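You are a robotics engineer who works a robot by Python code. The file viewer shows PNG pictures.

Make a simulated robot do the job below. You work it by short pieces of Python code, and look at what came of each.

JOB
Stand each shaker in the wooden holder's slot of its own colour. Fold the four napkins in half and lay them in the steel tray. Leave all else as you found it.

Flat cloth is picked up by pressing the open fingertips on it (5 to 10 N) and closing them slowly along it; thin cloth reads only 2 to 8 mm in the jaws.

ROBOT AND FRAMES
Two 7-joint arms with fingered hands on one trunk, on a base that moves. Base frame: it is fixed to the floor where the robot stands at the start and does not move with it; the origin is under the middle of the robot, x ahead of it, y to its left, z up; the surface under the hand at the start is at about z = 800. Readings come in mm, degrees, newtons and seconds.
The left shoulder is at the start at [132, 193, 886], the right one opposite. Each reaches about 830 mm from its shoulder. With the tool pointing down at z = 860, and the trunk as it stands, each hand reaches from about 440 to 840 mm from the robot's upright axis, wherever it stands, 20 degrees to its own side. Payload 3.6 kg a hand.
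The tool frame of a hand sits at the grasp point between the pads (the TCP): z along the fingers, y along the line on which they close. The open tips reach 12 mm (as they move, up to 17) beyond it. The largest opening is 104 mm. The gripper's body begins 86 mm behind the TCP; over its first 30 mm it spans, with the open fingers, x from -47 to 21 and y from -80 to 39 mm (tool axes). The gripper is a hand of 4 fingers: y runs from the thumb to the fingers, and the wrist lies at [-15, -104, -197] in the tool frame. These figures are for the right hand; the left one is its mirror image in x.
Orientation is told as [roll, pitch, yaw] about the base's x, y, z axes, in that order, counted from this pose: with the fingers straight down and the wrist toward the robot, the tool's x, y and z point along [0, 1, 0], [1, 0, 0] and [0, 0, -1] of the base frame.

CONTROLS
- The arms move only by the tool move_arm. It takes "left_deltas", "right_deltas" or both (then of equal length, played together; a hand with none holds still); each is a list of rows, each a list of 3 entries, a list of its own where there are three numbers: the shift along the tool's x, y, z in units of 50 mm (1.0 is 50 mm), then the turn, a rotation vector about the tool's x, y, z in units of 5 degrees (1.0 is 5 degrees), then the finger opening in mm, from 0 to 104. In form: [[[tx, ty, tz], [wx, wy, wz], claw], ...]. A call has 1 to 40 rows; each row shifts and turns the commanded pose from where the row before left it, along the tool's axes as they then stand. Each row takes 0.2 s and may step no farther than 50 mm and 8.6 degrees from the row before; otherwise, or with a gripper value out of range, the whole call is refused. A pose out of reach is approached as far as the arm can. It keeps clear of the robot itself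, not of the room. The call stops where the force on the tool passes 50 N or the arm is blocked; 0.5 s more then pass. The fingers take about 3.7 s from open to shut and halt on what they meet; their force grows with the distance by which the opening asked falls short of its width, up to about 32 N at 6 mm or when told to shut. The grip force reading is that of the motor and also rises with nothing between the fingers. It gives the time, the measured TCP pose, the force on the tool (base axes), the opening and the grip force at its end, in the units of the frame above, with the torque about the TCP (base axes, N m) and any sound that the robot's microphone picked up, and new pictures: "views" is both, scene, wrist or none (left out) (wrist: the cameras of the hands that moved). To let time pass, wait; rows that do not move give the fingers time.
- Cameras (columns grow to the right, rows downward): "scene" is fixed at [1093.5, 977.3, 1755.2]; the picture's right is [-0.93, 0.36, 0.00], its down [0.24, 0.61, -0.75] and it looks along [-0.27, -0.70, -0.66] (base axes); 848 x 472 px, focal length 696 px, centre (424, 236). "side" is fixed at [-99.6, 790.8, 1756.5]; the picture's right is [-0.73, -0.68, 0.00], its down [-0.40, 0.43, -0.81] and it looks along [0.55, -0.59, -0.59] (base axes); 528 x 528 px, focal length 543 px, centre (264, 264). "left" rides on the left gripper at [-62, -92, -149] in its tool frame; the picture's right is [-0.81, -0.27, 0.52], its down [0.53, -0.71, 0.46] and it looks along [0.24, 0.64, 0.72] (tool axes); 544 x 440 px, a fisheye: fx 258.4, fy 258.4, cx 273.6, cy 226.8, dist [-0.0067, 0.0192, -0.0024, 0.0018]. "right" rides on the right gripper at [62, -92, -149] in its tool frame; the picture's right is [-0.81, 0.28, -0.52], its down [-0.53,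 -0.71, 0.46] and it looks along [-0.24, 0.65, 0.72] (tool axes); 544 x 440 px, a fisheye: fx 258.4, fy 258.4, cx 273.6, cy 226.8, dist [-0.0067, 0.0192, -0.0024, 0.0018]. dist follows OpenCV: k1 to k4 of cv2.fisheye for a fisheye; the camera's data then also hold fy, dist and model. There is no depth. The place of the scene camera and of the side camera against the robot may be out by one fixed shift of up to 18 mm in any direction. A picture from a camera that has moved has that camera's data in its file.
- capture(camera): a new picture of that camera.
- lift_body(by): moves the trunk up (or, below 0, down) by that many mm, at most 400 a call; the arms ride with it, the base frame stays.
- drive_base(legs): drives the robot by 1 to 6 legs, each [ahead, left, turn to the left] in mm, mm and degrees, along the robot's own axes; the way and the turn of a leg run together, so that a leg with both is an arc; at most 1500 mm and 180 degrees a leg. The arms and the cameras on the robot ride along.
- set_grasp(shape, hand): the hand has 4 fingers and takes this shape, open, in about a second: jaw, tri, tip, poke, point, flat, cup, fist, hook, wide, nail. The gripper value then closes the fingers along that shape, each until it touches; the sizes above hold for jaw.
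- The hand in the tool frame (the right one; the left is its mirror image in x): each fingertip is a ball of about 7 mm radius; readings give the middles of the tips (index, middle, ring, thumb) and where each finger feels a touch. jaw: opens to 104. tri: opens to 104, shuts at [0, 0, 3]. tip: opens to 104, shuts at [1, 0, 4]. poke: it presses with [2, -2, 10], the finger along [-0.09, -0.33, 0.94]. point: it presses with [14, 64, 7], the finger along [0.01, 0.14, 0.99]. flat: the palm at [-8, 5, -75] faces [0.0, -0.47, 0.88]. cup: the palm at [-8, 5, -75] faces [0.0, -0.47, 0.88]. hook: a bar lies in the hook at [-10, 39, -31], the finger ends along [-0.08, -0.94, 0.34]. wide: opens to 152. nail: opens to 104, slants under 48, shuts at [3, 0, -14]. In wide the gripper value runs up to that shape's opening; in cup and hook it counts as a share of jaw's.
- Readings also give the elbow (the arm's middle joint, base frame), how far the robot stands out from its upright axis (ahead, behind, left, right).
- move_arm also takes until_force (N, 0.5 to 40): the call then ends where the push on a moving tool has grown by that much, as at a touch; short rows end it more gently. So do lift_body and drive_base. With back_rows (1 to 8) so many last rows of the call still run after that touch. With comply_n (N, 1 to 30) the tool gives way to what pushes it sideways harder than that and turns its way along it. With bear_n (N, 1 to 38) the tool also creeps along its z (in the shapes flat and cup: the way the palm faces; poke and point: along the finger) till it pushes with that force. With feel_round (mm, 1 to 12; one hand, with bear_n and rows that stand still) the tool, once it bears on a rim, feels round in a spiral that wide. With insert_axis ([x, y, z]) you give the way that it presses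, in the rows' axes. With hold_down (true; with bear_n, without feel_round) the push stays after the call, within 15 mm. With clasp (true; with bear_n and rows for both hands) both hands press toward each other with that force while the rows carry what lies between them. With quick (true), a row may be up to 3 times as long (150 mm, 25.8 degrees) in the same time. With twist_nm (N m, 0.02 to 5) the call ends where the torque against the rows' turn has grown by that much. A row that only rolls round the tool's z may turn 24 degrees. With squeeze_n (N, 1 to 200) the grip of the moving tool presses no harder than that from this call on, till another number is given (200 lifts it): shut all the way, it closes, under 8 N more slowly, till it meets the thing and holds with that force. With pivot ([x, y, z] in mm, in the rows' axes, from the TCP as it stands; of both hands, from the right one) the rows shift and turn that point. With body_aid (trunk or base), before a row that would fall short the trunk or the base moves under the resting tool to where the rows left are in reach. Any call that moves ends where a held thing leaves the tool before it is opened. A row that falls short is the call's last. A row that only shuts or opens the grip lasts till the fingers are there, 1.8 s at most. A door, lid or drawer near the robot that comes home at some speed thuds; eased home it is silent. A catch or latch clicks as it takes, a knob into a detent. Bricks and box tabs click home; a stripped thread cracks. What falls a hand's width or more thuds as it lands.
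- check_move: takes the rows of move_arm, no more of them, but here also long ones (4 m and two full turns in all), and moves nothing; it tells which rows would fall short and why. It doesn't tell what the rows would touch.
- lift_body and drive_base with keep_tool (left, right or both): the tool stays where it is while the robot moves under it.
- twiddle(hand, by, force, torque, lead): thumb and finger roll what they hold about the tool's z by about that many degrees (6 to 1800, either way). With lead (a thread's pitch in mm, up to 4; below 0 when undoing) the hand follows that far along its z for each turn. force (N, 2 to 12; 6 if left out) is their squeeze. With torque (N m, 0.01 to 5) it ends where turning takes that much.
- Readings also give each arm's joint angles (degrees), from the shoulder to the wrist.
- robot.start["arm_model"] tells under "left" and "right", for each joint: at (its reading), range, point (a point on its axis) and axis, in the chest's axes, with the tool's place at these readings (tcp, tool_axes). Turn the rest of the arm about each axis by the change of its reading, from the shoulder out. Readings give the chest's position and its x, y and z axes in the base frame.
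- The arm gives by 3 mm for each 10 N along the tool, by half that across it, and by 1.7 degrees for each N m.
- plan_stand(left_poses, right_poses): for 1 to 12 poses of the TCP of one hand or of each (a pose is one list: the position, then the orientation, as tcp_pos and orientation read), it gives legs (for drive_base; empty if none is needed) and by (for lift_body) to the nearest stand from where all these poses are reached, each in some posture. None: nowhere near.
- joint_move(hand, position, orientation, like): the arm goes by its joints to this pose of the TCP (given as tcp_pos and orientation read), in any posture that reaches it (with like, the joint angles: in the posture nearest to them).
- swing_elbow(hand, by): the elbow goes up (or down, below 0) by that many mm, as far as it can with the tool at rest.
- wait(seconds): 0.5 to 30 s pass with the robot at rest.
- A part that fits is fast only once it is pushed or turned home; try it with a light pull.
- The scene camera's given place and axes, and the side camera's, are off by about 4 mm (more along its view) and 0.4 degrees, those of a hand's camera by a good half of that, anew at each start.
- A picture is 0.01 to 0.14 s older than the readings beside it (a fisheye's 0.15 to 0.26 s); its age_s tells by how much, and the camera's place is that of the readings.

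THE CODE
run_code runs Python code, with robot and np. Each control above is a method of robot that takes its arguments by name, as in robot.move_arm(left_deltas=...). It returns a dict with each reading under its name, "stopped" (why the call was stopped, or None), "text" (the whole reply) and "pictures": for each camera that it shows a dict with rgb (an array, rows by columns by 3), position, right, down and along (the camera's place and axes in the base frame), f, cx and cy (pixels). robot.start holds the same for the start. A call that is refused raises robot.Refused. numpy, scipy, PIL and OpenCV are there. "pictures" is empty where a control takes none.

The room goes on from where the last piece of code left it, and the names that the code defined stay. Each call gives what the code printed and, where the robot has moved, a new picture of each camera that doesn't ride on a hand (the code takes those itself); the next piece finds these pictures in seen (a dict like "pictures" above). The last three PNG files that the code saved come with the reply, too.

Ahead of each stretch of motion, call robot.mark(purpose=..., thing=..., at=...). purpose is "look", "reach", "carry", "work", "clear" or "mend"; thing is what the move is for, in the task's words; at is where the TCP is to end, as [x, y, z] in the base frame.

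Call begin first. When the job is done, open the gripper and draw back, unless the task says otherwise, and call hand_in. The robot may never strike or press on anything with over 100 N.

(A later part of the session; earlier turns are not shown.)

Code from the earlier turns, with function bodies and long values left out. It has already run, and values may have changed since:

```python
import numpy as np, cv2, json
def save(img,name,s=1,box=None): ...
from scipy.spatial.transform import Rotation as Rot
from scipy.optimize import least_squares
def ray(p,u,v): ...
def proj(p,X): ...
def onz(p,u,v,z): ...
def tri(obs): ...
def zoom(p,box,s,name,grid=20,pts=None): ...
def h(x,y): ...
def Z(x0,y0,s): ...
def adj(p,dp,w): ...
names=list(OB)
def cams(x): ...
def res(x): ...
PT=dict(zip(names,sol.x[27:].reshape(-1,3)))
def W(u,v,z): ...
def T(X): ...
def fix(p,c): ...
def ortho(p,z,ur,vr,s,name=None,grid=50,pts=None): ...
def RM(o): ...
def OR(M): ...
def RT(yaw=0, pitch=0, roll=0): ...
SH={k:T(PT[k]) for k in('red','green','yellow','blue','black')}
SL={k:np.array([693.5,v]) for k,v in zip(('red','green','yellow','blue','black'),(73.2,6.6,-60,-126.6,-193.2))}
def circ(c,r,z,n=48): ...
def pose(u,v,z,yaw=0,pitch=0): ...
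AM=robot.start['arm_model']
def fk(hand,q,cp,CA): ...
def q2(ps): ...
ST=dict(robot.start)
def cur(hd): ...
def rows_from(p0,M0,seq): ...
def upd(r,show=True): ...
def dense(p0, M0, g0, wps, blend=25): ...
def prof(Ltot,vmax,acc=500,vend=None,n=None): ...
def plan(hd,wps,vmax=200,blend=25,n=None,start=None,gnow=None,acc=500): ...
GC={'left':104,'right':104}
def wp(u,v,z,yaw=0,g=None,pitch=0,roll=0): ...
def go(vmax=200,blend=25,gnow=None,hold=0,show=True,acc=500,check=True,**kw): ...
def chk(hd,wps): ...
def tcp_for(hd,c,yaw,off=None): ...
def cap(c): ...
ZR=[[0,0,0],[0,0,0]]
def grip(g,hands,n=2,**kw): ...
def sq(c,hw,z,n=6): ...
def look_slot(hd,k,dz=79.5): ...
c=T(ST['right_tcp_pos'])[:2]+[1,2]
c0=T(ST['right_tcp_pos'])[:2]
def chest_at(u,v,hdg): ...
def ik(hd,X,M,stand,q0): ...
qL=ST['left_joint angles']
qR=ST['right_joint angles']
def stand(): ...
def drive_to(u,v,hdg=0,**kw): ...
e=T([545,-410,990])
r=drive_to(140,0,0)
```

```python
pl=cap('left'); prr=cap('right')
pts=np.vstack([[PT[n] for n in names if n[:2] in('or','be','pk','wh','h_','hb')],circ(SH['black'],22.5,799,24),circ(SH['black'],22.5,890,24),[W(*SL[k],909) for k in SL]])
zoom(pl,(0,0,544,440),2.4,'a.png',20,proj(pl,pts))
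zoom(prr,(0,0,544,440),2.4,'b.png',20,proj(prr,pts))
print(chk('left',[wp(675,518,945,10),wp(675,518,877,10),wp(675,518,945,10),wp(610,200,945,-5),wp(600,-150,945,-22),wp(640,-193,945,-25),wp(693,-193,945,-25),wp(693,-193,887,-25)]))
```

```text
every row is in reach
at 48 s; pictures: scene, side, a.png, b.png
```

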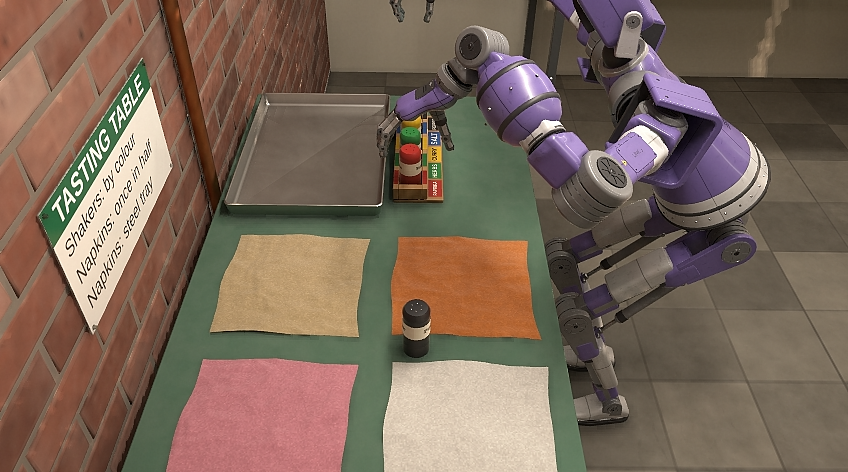

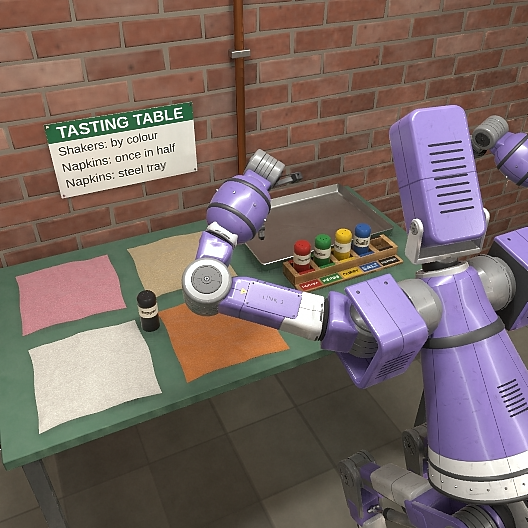

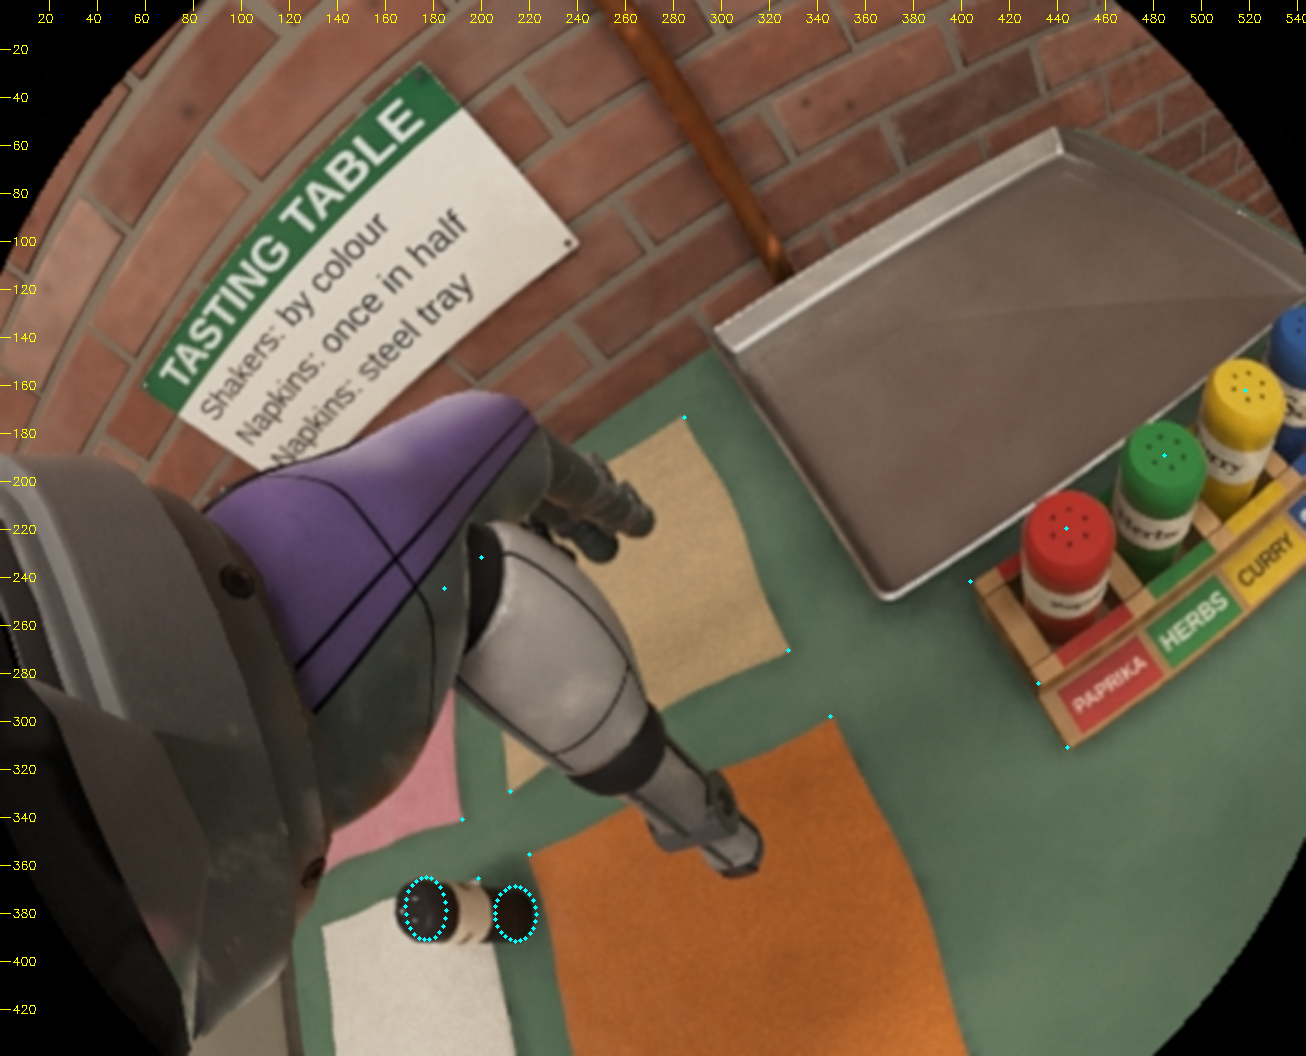

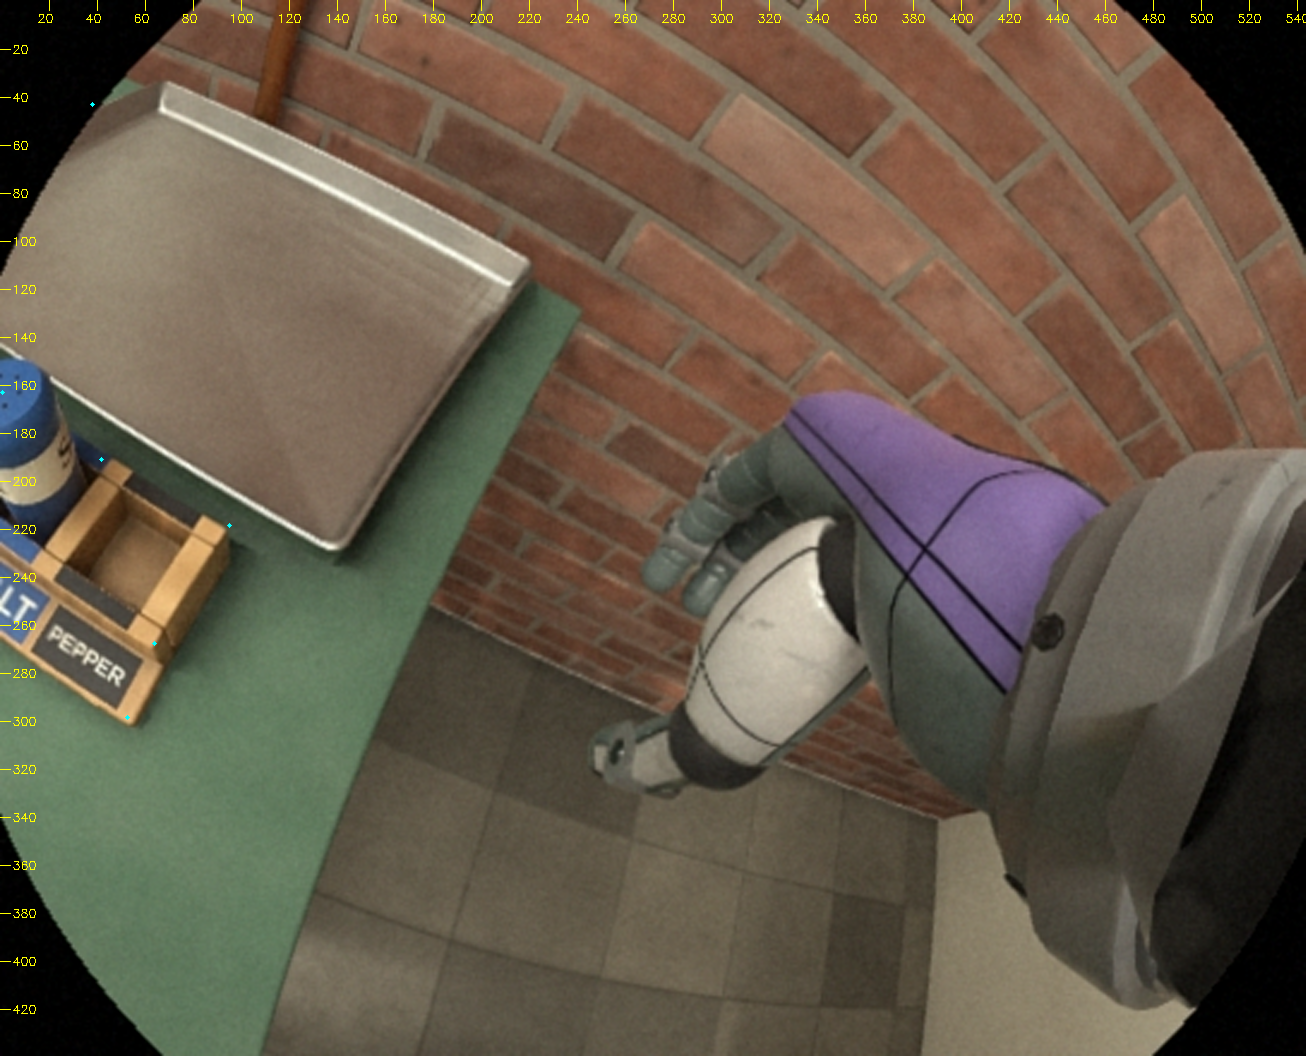

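```python
c=tcp_for('left',SH['black'],10,(1.5,-0.5))
robot.mark(purpose='reach',thing='black shaker',at=list(map(float,W(*c,877))))
r=go(left=[wp(*c,950,10,70),wp(*c,877,10,70)],vmax=210,blend=30,gnow=70)
pl=cap('left')
zoom(pl,(100,100,444,440),3,'a.png',20,proj(pl,np.vstack([circ(SH['black'],22.5,z,24) for z in(799,890)])))
```

```text
t 50.7 stopped: None
  left T [676.2 515.8 877.1] rpy [ 0.1  0.1 10.1] w 70.5 gf 0.1 F [ 0.1 -0.1  0.1] q [118, 86, -74, 89, 80, -62, 15] el [ 284.5  499.7 1038. ]
  right T [ 686.4 -410.9  990.2] rpy [-0.3  0.  -5.9] w 50.0 gf 0.1 F [-0.1 -0.1 -0.1] q [135, 76, -73, 98, -101, 82, -153] el [ 332.4 -492.1 1062. ]
at 51 s; pictures: scene, side, a.png
```

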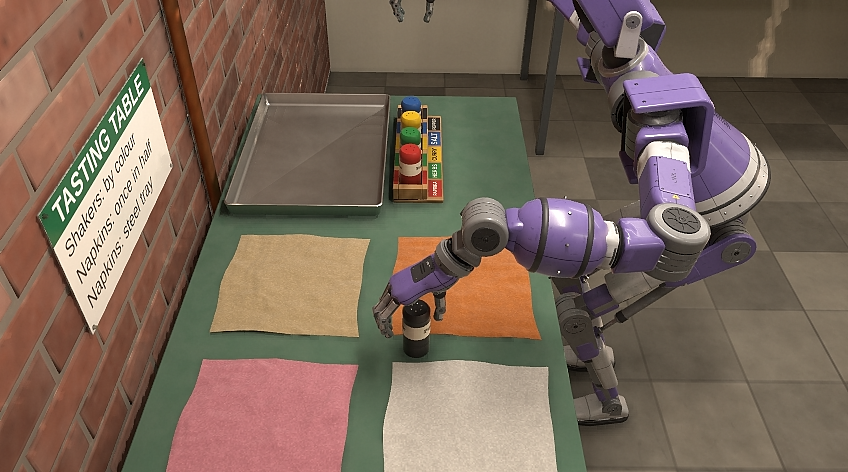

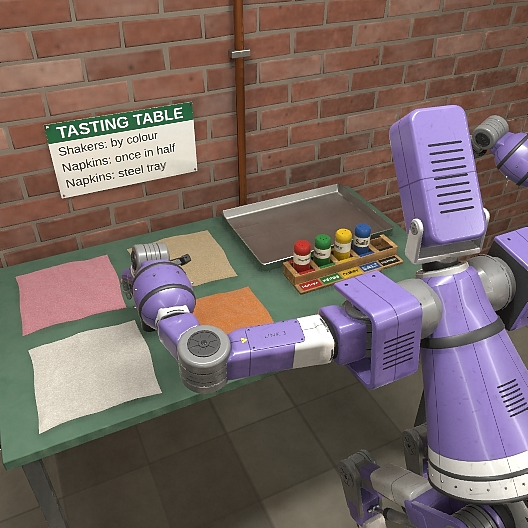

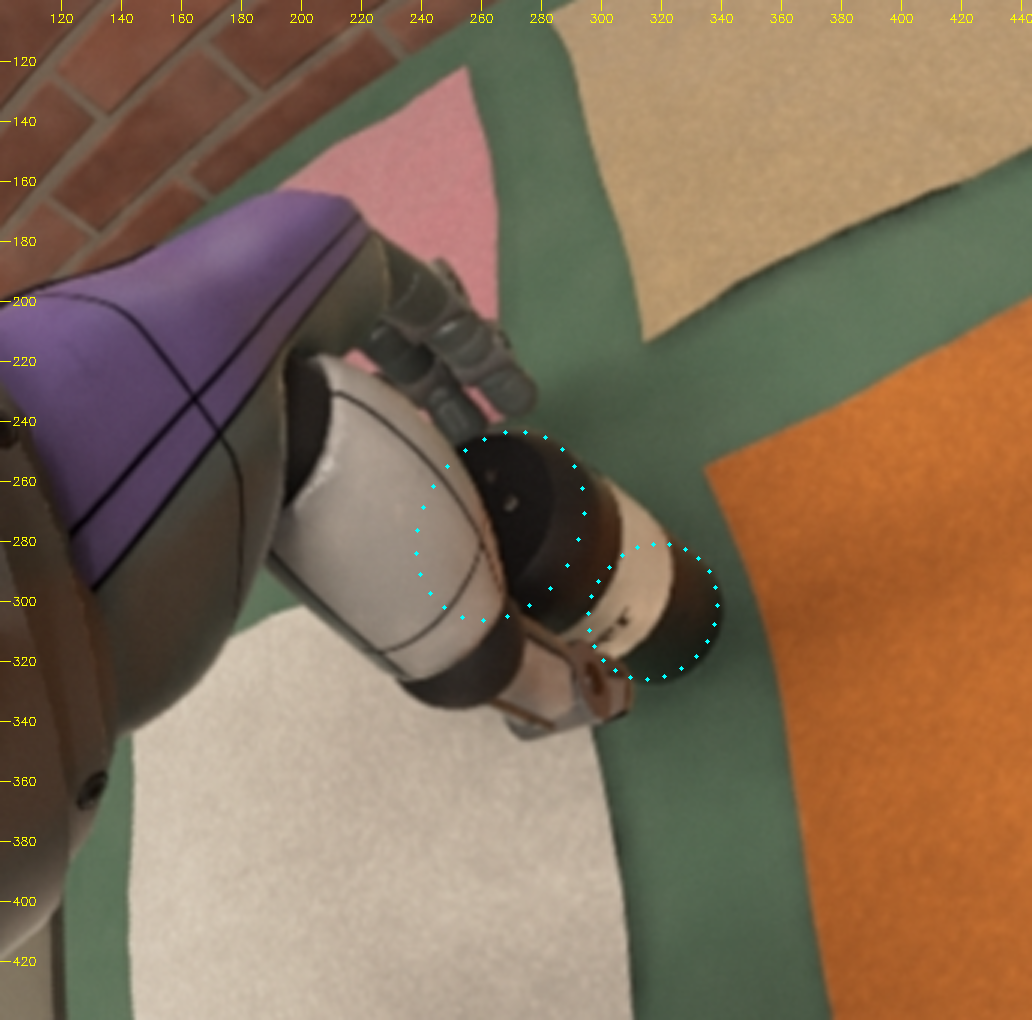

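```python
r=grip(36,['left'],n=2,squeeze_n=14); print(r.get('left_touch'))
assert r['left_gripper_force']>3
c0=T(ST['left_tcp_pos'])[:2]; c=SL['black']+[-1.5,0]
robot.mark(purpose='carry',thing='black shaker',at=list(map(float,W(*c,887))))
r=go(left=[wp(*c0,920,10),wp(630,330,950,2),wp(598,120,950,-8),wp(598,-130,950,-20),wp(640,-192,948,-22),wp(*c,946,-22),wp(*c,922,-22)],vmax=230,blend=34)
print(r['left_fingertips'],r.get('left_touch'))
V=look_slot('left','black',78.5)
```

```text
t 52.3 stopped: None
  left T [676.2 515.8 876.9] rpy [ 0.1  0.1 10.1] w 39.3 gf 13.9 F [ 0.1 -0.2  0.1] q [118, 86, -74, 89, 80, -62, 15] el [ 284.5  499.7 1038. ]
  right T [ 686.4 -410.9  990.2] rpy [-0.3  0.  -5.9] w 50.0 gf 0.1 F [0.  0.  0.4] q [135, 76, -73, 98, -101, 82, -153] el [ 332.4 -492.1 1062. ]
[[-4.9, 21.3, 3.9], [9.4, 20.1, 3.4], None, [-0.1, -23.0, 2.9]]
t 56.9 stopped: None
  left T [ 690.6 -192.7  922.6] rpy [  0.1  -0.1 -22. ] w 38.6 gf 13.8 F [ 0.2 -0.2 -1.3] q [137, -4, -87, 79, 67, -76, 64] el [ 537.1  141.8 1095. ]
  right T [ 686.4 -410.9  990.1] rpy [-0.3  0.  -5.9] w 50.0 gf 0.1 F [-0.1 -0.   0.2] q [134, 76, -72, 98, -102, 83, -153] el [ 332.4 -492.1 1061. ]
[[-5.9, 24.9, 4.0], [11.0, 24.7, 3.3], [27.4, 19.9, -0.2], [0.0, -28.7, 3.0]] [[-5.4, 21.4, 3.8], [10.0, 19.7, 2.9], None, [0.4, -23.3, 3.2]]
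at 57 s; pictures: scene, side, a.png, b.png, c.png
```

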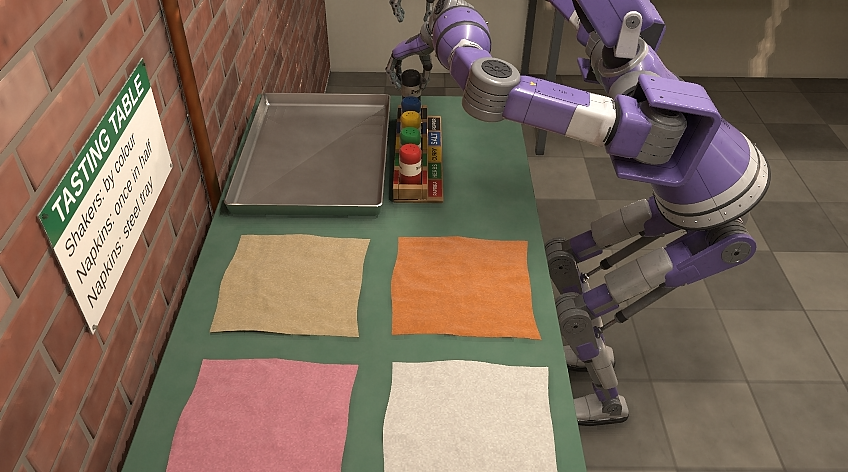

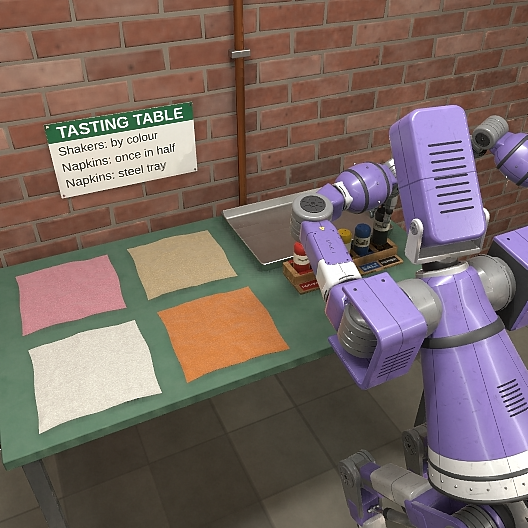

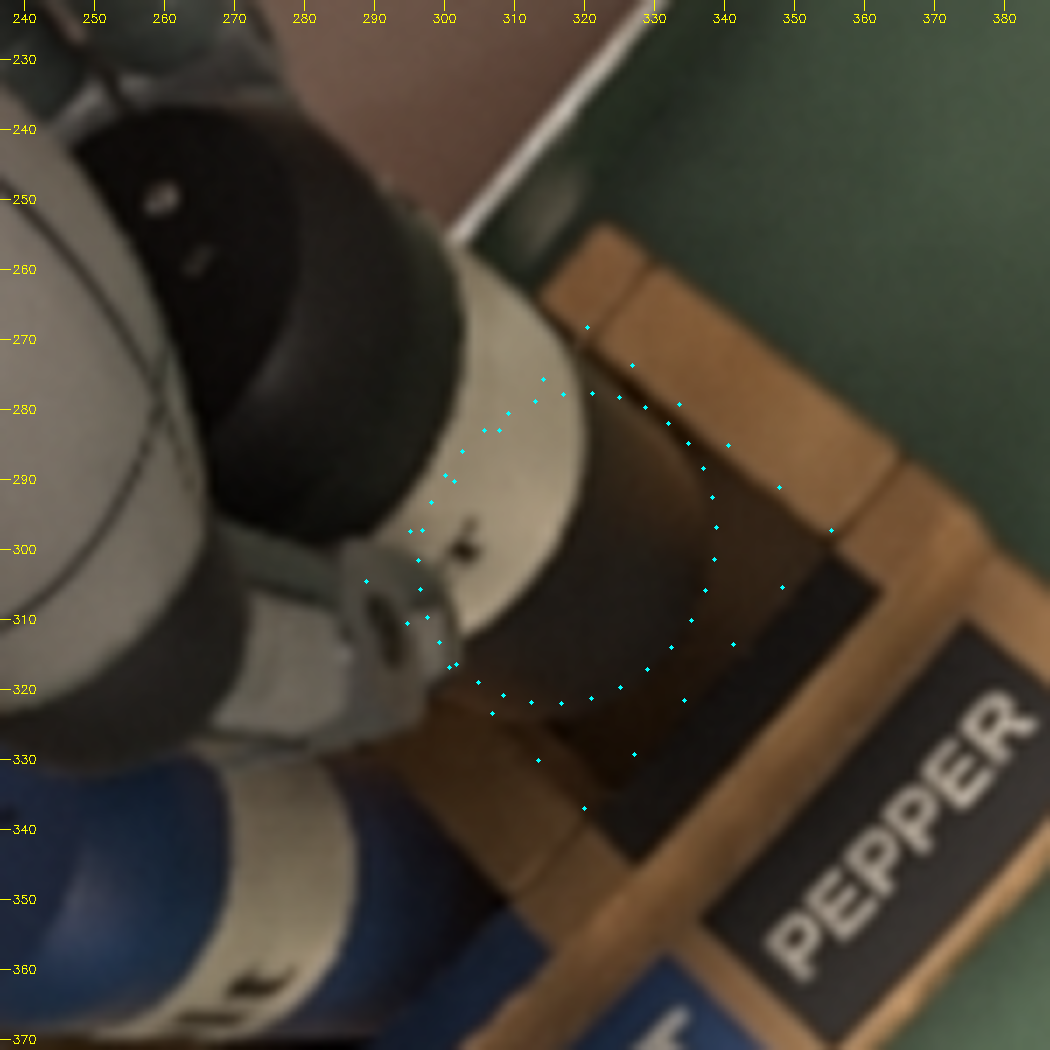

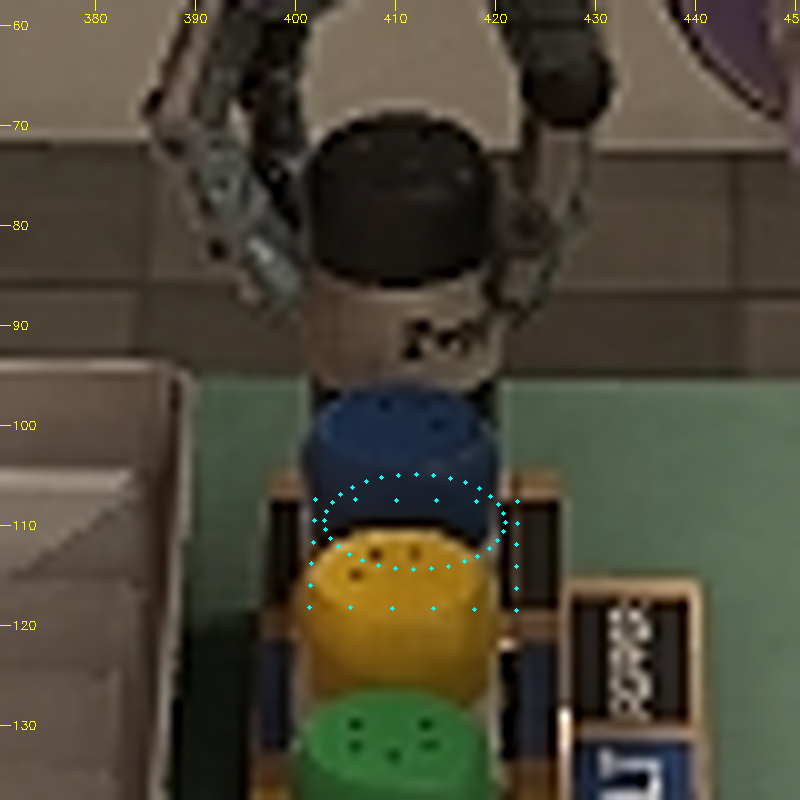

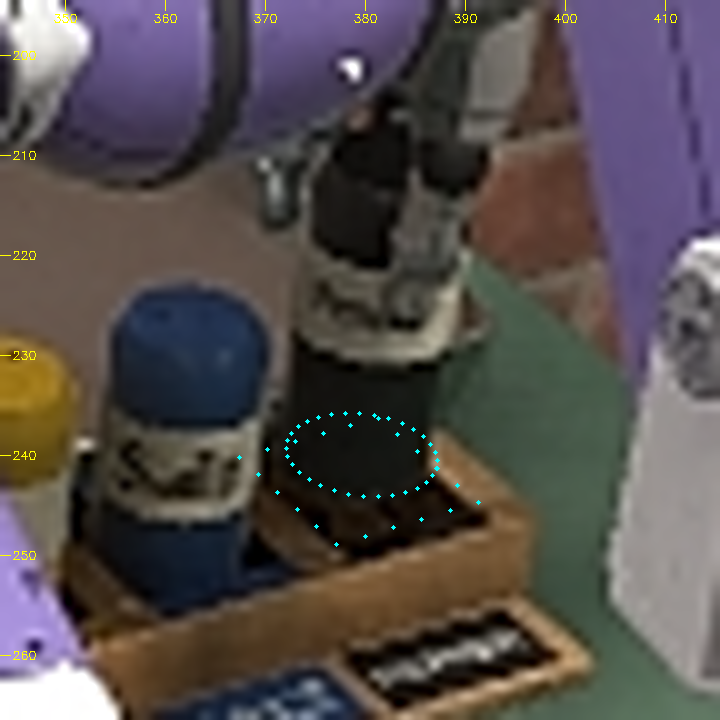

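```python
c=T(ST['left_tcp_pos'])[:2]+[.8,-.7]
r=go(left=[wp(*c,917,-22),wp(*c,881,-22)],vmax=40,blend=4,until_force=3)
assert r['left_tcp_pos'][2]<890
c0=T(ST['left_tcp_pos'])[:2]
robot.mark(purpose='clear',thing='black shaker',at=list(map(float,W(*c0,945))))
r=grip(62,['left'],n=1)
s=cap('scene'); d=cap('side')
ortho(s,800,(400,1100),(180,850),1.6,'a.png')
ortho(d,800,(400,1100),(180,850),1.6,'b.png')
for st_ in[(144,0,0),(100,362,0),(60,362,0),(170,362,0)]:
    for u in(586,910):
        for z in(812,990):
            for yw in(0,):
                q,e,pp=ik('left',W(u,st_[1]+90,z),RT(-yw),st_,qL);q2_,e2,pp2=ik('right',W(u,st_[1]-90,z),RT(yw),st_,qR)
                print(st_,u,z,round(e),np.round(q).astype(int).tolist(),round(e2),np.round(q2_).astype(int).tolist())
```

```text
t 59.2 stopped: stopped in row 6 (left hand): the force on the tool changed by as much as was asked; the commanded pose now lies on the row's line, as far along as the tool got
  left T [ 691.  -193.6  887.4] rpy [  0.1  -0.1 -22. ] w 38.6 gf 14.2 F [-0.4 -0.1 -0.3] q [133, -4, -89, 80, 63, -75, 66] el [ 541.2  142.3 1074. ]
  right T [ 686.2 -410.9  990.2] rpy [-0.3  0.  -5.9] w 50.0 gf 0.0 F [-0.1  0.3 -0.3] q [134, 76, -72, 98, -102, 83, -153] el [ 332.4 -492.1 1061. ]
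t 60.6 stopped: None
  left T [ 691.4 -193.5  887.4] rpy [  0.1  -0.1 -22. ] w 61.2 gf 0.0 F [0.  0.  0.2] q [133, -4, -89, 80, 63, -75, 66] el [ 541.2  142.3 1074. ]
  right T [ 686.4 -410.9  990.2] rpy [-0.3  0.  -5.9] w 50.0 gf 0.0 F [ 0.   0.2 -0.1] q [134, 76, -72, 98, -102, 83, -153] el [ 332.4 -492.1 1061. ]
(144, 0, 0) 586 812 4 [131, 44, -101, 139, 50, -87, 98] 5 [132, 44, -102, 139, -130, 86, -81]
(144, 0, 0) 586 990 0 [133, 40, -62, 132, 77, -110, 84] 0 [133, 40, -62, 132, -103, 110, -96]
(144, 0, 0) 910 812 0 [127, 13, -101, 46, 74, -54, 42] 0 [128, 13, -101, 46, -105, 53, -138]
(144, 0, 0) 910 990 0 [136, 5, -68, 31, 60, -76, 24] 0 [136, 5, -68, 31, -120, 76, -156]
(100, 362, 0) 586 812 0 [130, 44, -100, 131, 50, -82, 92] 0 [130, 44, -100, 131, -130, 82, -88]
(100, 362, 0) 586 990 0 [131, 39, -64, 123, 71, -107, 76] 0 [131, 39, -64, 123, -108, 106, -104]
(100, 362, 0) 910 812 13 [122, -3, -76, 11, 65, -52, 18] 13 [122, -3, -77, 11, -114, 51, -162]
(100, 362, 0) 910 990 27 [138, -3, -77, 11, 71, -65, 15] 27 [138, -3, -72, 11, -115, 66, -165]
(60, 362, 0) 586 812 0 [130, 42, -100, 123, 51, -78, 87] 0 [130, 42, -100, 123, -129, 78, -93]
(60, 362, 0) 586 990 0 [131, 37, -66, 115, 68, -103, 70] 0 [131, 38, -66, 115, -112, 103, -110]
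(60, 362, 0) 910 812 46 [121, -3, -65, 11, 53, -49, 17] 46 [121, -3, -72, 11, -120, 48, -162]
(60, 362, 0) 910 990 58 [137, -2, -79, 11, 72, -60, 15] 58 [136, -3, -68, 11, -119, 62, -165]
(170, 362, 0) 586 812 25 [134, 42, -103, 139, 53, -87, 101] 25 [138, 41, -108, 139, -126, 84, -77]
(170, 362, 0) 586 990 0 [136, 41, -63, 136, 81, -110, 89] 0 [136, 41, -63, 136, -99, 110, -91]
(170, 362, 0) 910 812 0 [129, 19, -101, 60, 69, -56, 50] 0 [129, 19, -101, 60, -111, 56, -129]
(170, 362, 0) 910 990 0 [133, 13, -67, 50, 58, -81, 33] 0 [133, 13, -68, 50, -122, 81, -147]
at 61 s; pictures: scene, side, a.png, b.png
```

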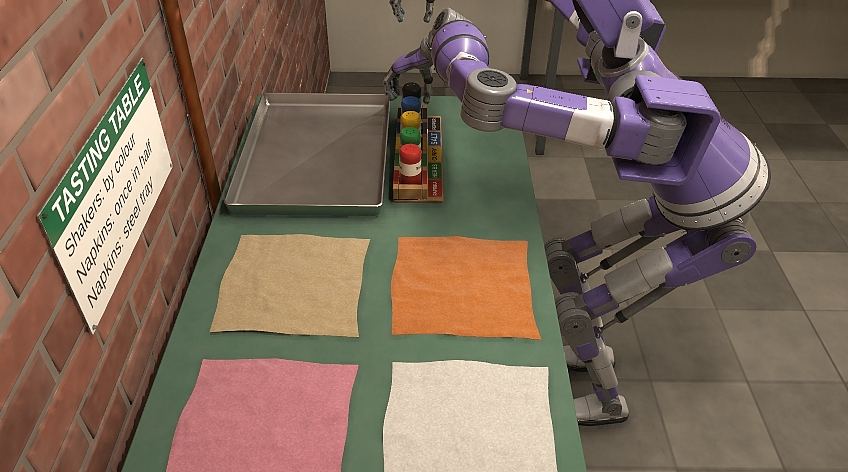

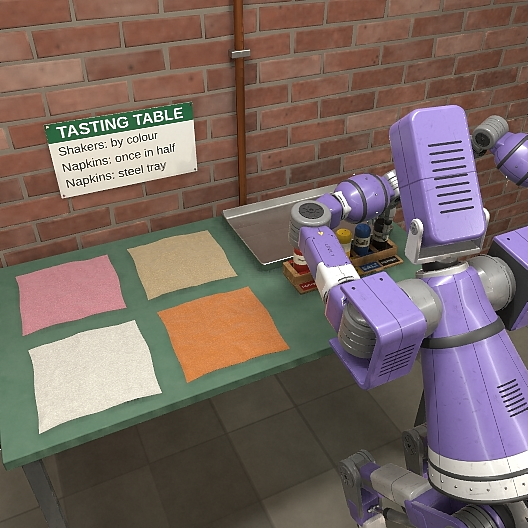

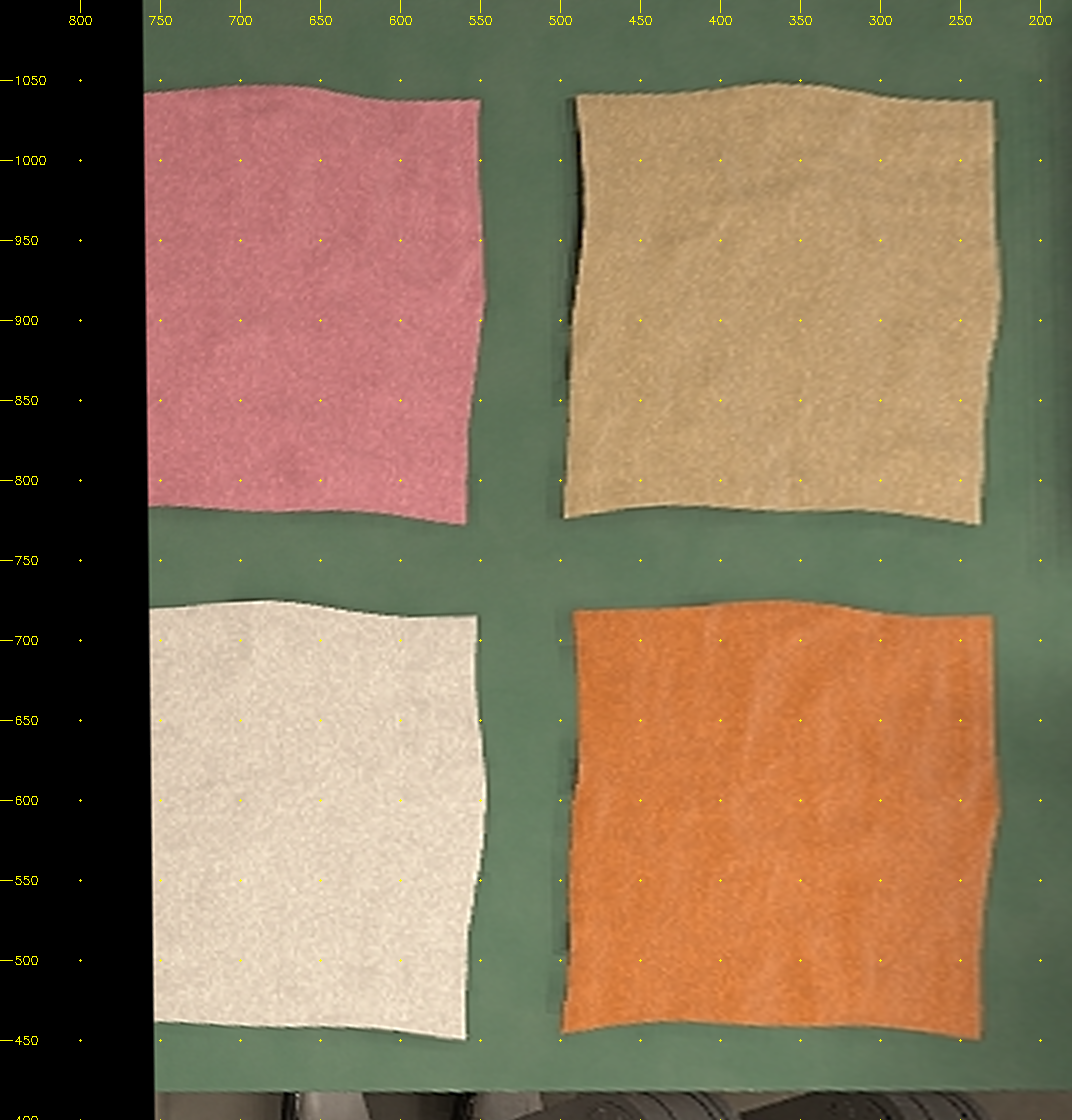

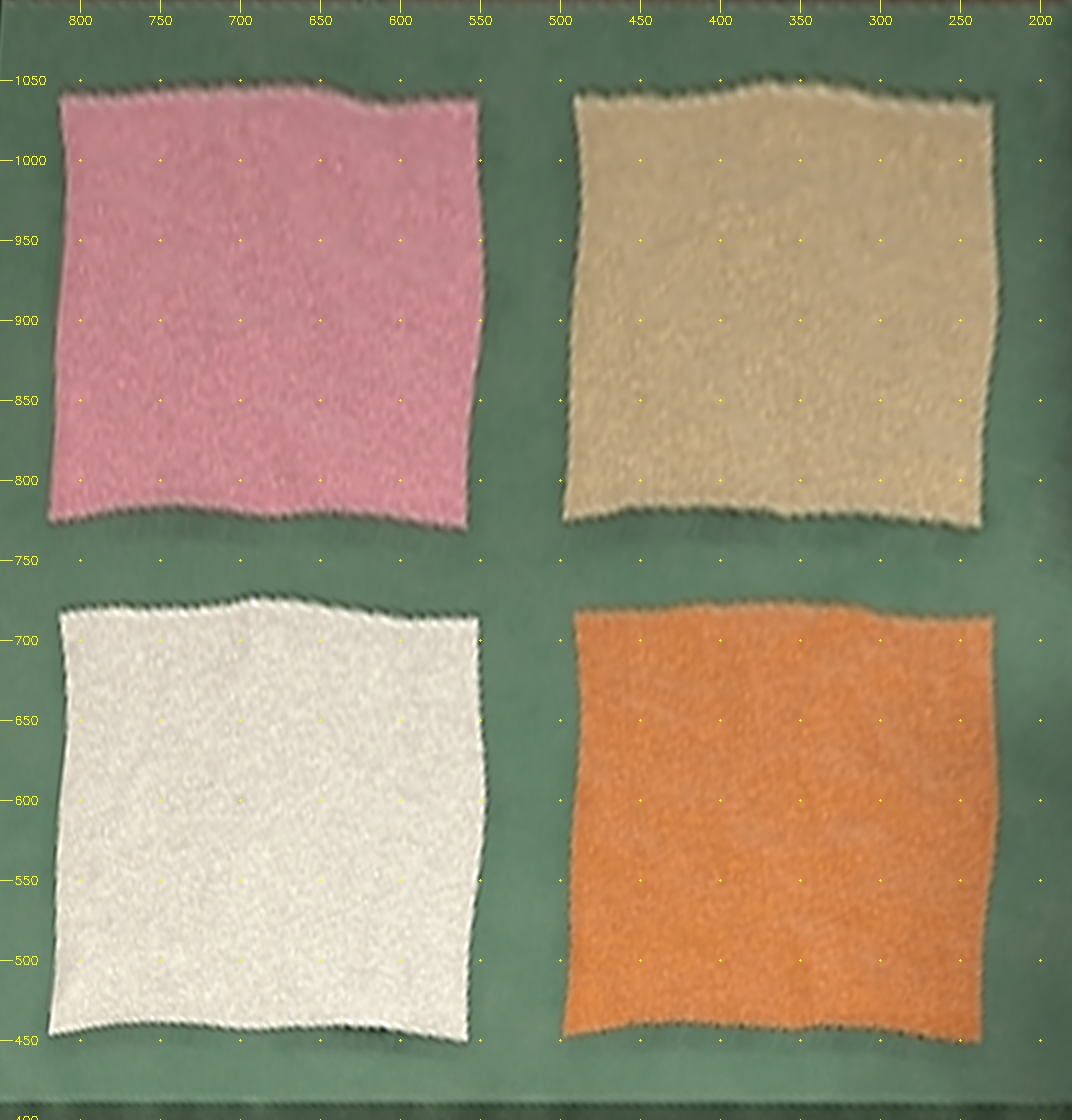

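```python
X,e=tri([(s,575,322),(d,352,466)]); print('knee',T(X),e)
print('table leg top',T(onz(d,28,466,765)))
s0=stand(); HW=95
ur=s0[0]+500
robot.mark(purpose='clear',thing='black shaker',at=list(map(float,W(ur,s0[1]+HW,960))))
cr=T(ST['right_tcp_pos'])
r=go(left=[wp(*c0,965,-22,62),wp(ur,s0[1]+HW,960,0,50)],right=[wp(cr[0]-10,cr[1]+15,985,-5,50),wp(ur,s0[1]-HW,960,0,50)],vmax=190,blend=28)
robot.mark(purpose='reach',thing='orange napkin',at=list(map(float,W(586.5,362+HW,812))))
r=drive_to(86,362,0)
```

```text
knee [285.2 129.5 446.5] [[-2.0, -4.1], [-1.8, 3.9]]
table leg top [412.  853.7 765. ]
t 63.5 stopped: None
  left T [644.6  88.9 959.4] rpy [ 0.   0.3 -0.1] w 49.8 gf 0.0 F [ 0.4 -0.2  0.2] q [143, 43, -85, 122, 73, -90, 78] el [ 470.1  380.8 1111. ]
  right T [ 644.4 -101.5  960.8] rpy [-0.1 -0.1  0. ] w 50.0 gf 0.0 F [-0.3 -0.1  0. ] q [135, 43, -76, 123, -110, 96, -104] el [ 476.9 -388.9 1082. ]
t 67.4 stopped: None
  left T [584.5 458.5 959.1] rpy [0.  0.3 0. ] w 49.8 gf 0.1 F [ 0.  -0.3  0.2] q [143, 43, -85, 122, 73, -90, 78] el [ 409.2  750.8 1111. ]
  right T [584.6 268.2 960.5] rpy [ 0.  -0.1  0.1] w 50.0 gf 0.1 F [-0.1  0.2  0.3] q [135, 43, -75, 123, -110, 96, -104] el [ 416.9  -18.5 1082. ]
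stand [ 79.3 366.1   0.5] [570.0, 290.0, 450.0, 460.0]
at 67 s; pictures: scene, side
```

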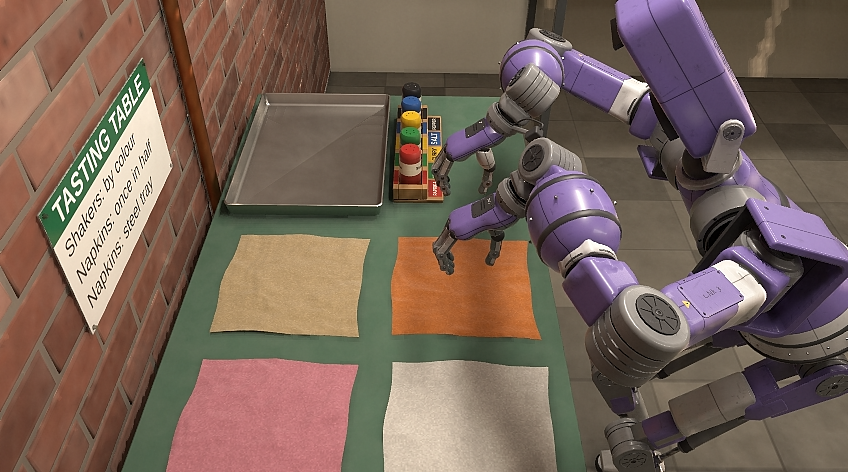

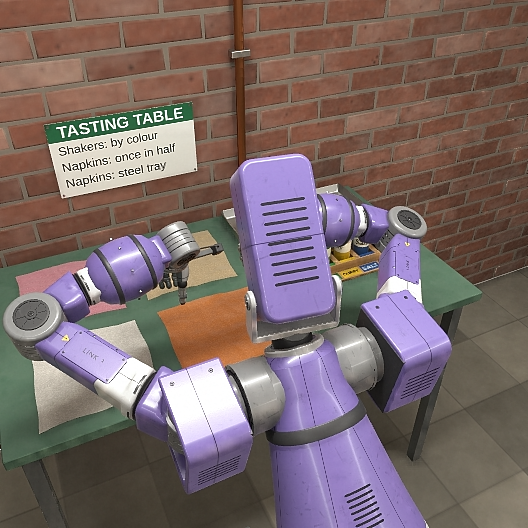

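```python
PI=-1.2
uL,uR,vc=588.5,586,362
r=go(left=[wp(uL,vc+HW,900,0,50,PI),wp(uL,vc+HW,817,0,50,PI)],right=[wp(uR,vc-HW,900,0,50,PI),wp(uR,vc-HW,817,0,50,PI)],vmax=160)
r=upd(robot.move_arm(left_deltas=[ZR+[50]]*5,right_deltas=[ZR+[50]]*5,bear_n=7,squeeze_n=30))
print(r['text'])
pl=cap('left');prr=cap('right')
save(np.hstack([pl['rgb'],prr['rgb']]),'a.png',1.4)
```

```text
t 69.2 stopped: None
  left T [588.4 457.4 817.3] rpy [ 0.1 -1.3 -0.1] w 49.8 gf 0.0 F [ 0.3 -0.1  0.1] q [127, 44, -96, 127, 49, -82, 88] el [ 418.5  754.4 1037. ]
  right T [585.8 267.9 816.9] rpy [-0.1 -1.1  0.1] w 50.0 gf 0.0 F [-0.1  0.2  0.2] q [118, 46, -87, 128, -133, 87, -97] el [ 411.4  -29.2 1007. ]
t 70.5 stopped: None
  left T [588.3 457.3 812.3] rpy [ 0.  -1.  -0.1] w 50.4 gf 0.0 F [0.5 0.2 7.3] q [126, 43, -96, 127, 48, -82, 88] el [ 418.9  753.5 1034. ]
  right T [585.5 268.  812.9] rpy [ 0.  -0.9  0.1] w 50.2 gf 0.0 F [ 0.1 -0.1  6.5] q [118, 46, -87, 128, -134, 86, -97] el [ 411.   -28.3 1005. ]
time: 70.5
left_tcp_pos: [713.9, 213.6, 812.3]
left_orientation: [0.0, -1.0, -21.3]
left_contact_force: [0.5, 0.0, 7.3]
left_mean force: [0.33, -0.17, 4.66]
left_moment: [0.13, 0.27, 0.0]
left_width: 50.4
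left_gripper_force: 0.0
left_shape: jaw
left_fingertips: [[-6.6, 32.2, 3.8], [10.6, 31.3, 4.0], [26.3, 32.9, 0.1], [0.5, -33.2, 3.2]]
left_touch: [-, -, -, [-2.3, -36.3, 11.8]]
left_joint angles: [126.1, 43.4, -96.1, 126.8, 48.3, -82.0, 87.7]
left_elbow: [663.0, 551.0, 1034.0]
right_tcp_pos: [642.8, 38.1, 812.9]
right_orientation: [0.0, -0.9, -21.1]
right_contact_force: [0.1, -0.1, 6.5]
right_mean force: [0.04, 0.02, 4.58]
right_moment: [0.07, 0.22, 0.0]
right_width: 50.2
right_gripper_force: 0.0
right_shape: jaw
right_fingertips: [[5.8, 31.7, 3.9], [-10.6, 31.9, 3.8], [-28.2, 32.2, 0.5], [-0.4, -33.5, 3.3]]
right_joint angles: [118.0, 46.0, -86.9, 128.2, -133.6, 86.2, -97.1]
right_elbow: [373.0, -175.0, 1005.0]
left joints allow a turn about the tool's z of: [230.0, -100.0]
right joints allow a turn about the tool's z of: [290.0, -50.0]
trunk travel left (down, up): [-264.0, 272.0]
robot x, y, heading: [206.4, 313.0, -20.7]
stands out: [570.0, 290.0, 450.0, 460.0]
chest position: [278.9, 285.4, 1048.2]
chest axes: [[0.7554, -0.2896, -0.5878], [0.3579, 0.9337, 0.0], [0.5488, -0.2104, 0.809]]
at 71 s; pictures: scene, side, a.png
```

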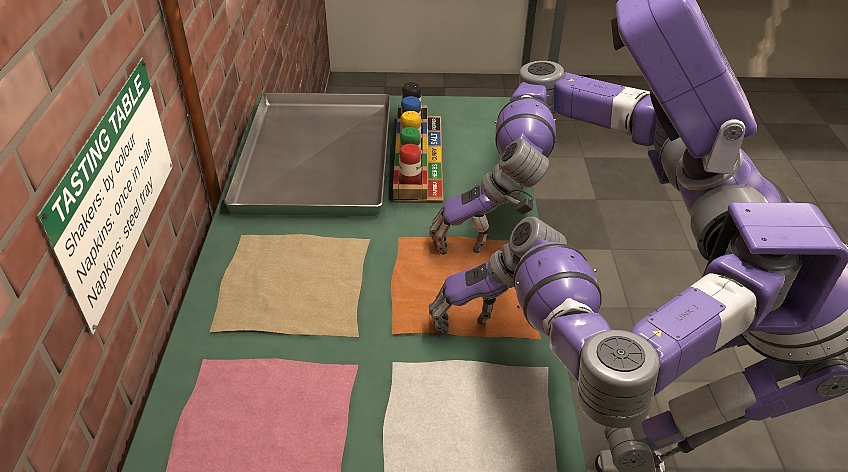

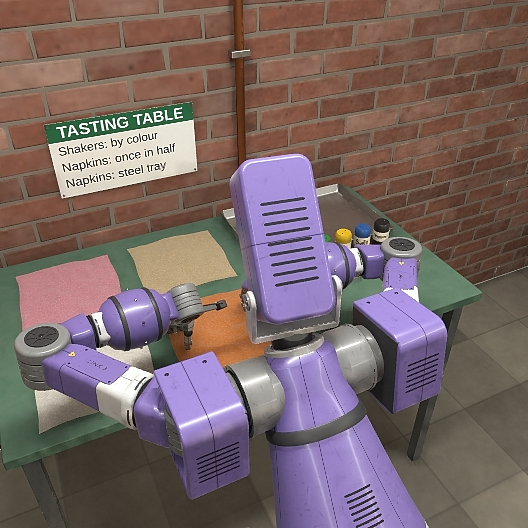

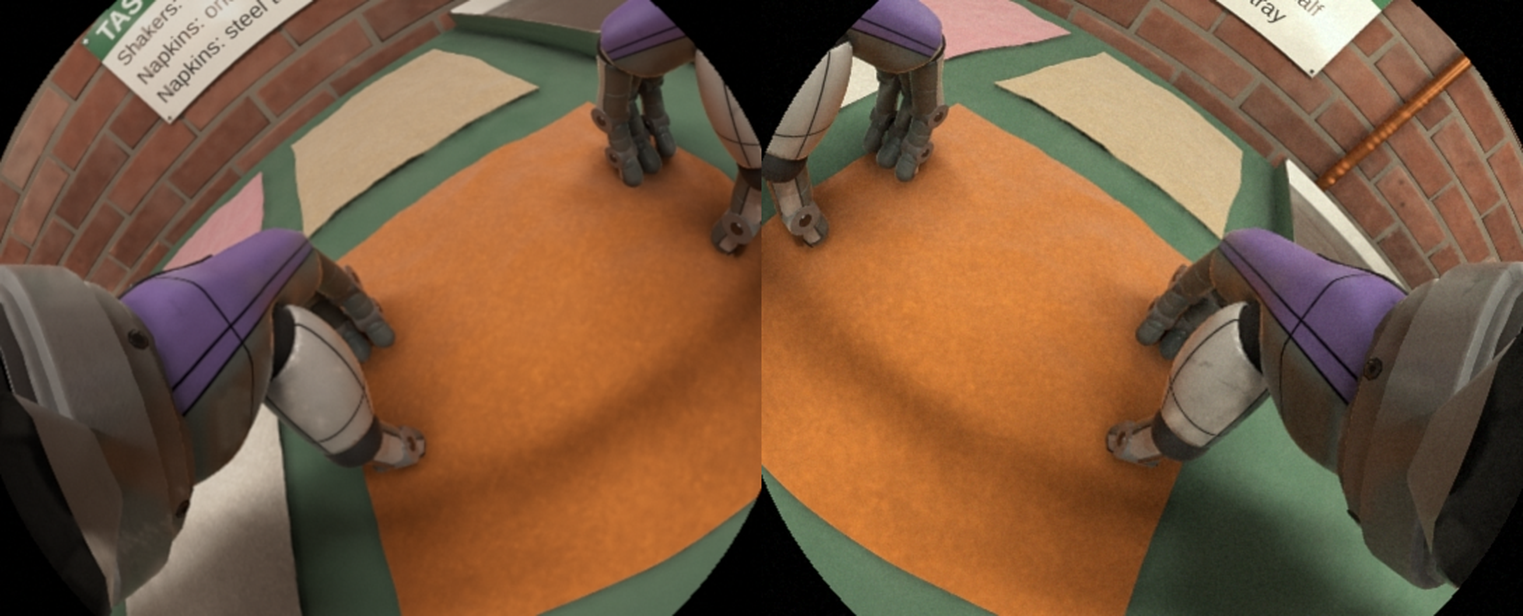

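```python
def mom(r):
    for hd in('left','right'):
        F=T(r[hd+'_contact_force']); Mo=T(r[hd+'_moment']); print('  ',hd,'Fz',F[2],'Mu,Mv',np.round(Mo[:2],3).tolist(),'touch',r.get(hd+'_touch'),'tips',r[hd+'_fingertips'])
# pitch about base v = tool x
rows=[[[0,0,0],[0.6/5,0,0],50]]*3+[ZR+[50]]*2
r=upd(robot.move_arm(left_deltas=rows,right_deltas=rows,bear_n=8)); mom(r)
```

```text
t 72.0 stopped: None
  left T [588.8 457.6 812. ] rpy [-0.1  0.   0.2] w 50.4 gf 0.1 F [0.5 0.7 8.1] q [126, 43, -96, 126, 50, -82, 87] el [ 418.9  753.5 1034. ]
  right T [586.4 267.8 812.8] rpy [-0.2  0.2  0.2] w 49.8 gf 0.1 F [ 1.1 -0.5  7.7] q [118, 46, -87, 127, -132, 86, -98] el [ 412.   -27.9 1005. ]
   left Fz 8.1 Mu,Mv [0.112, -0.096] touch None tips [[-6.6, 32.2, 3.8], [10.6, 31.3, 4.0], [26.3, 32.9, 0.1], [0.5, -33.2, 3.2]]
   right Fz 7.7 Mu,Mv [-0.038, -0.068] touch None tips [[5.8, 31.7, 3.9], [-10.6, 31.9, 3.8], [-28.2, 32.2, 0.5], [-0.4, -33.5, 3.3]]
at 72 s; pictures: scene, side
```

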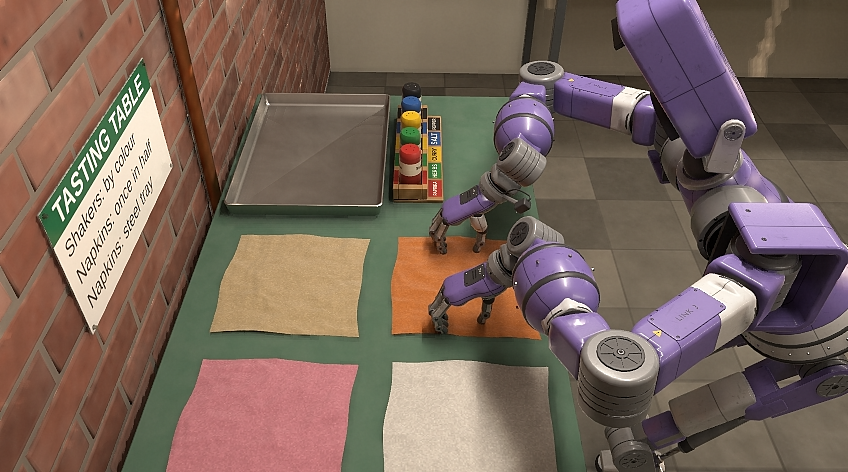

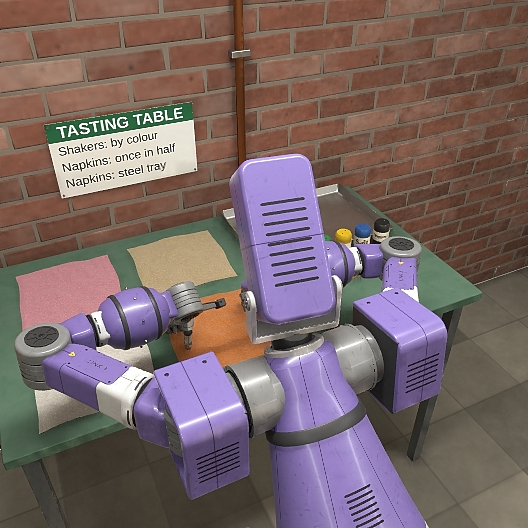

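```python
robot.mark(purpose='work',thing='orange napkin',at=[float(a) for a in W(587,362+HW,975)])
rows=[ZR+[g] for g in(45,40,35,30,25,20,15,10,5,0,0,0)]
r=upd(robot.move_arm(left_deltas=rows,right_deltas=rows,bear_n=8,squeeze_n=30)); mom(r); GC.update(left=0,right=0)
def both(name='a.png',s=1.4):
    global pl,prr
    pl=cap('left');prr=cap('right')
    save(np.hstack([pl['rgb'],prr['rgb']]),name,s)
both()
s=cap('scene'); zoom(s,(370,200,570,360),5,'b.png',0)
```

```text
t 73.1 stopped: stopped in row 2 (left hand): the held thing left the tool; the commanded pose is now the measured one
  left T [588.8 457.  812.1] rpy [-0.2 -0.1  0.2] w 37.8 gf 0.3 F [-1.1  0.   3.1] q [126, 43, -96, 126, 50, -82, 87] el [ 418.9  753.5 1033. ]
  right T [585.7 268.1 812.8] rpy [-0.2  0.1  0.3] w 35.3 gf 0.1 F [-2.7 -0.1  5.4] q [118, 46, -87, 127, -132, 86, -98] el [ 412.   -27.9 1005. ]
   left Fz 3.1 Mu,Mv [0.026, -0.011] touch None tips [[-6.3, 26.8, 4.3], [11.8, 25.2, 4.1], [27.3, 28.3, 0.4], [-0.2, -26.6, 3.1]]
   right Fz 5.4 Mu,Mv [-0.052, -0.031] touch None tips [[6.3, 23.6, 4.3], [-12.2, 25.2, 3.8], [-27.3, 28.5, 1.5], [0.5, -26.8, 2.7]]
at 73 s; pictures: scene, side, a.png, b.png
```

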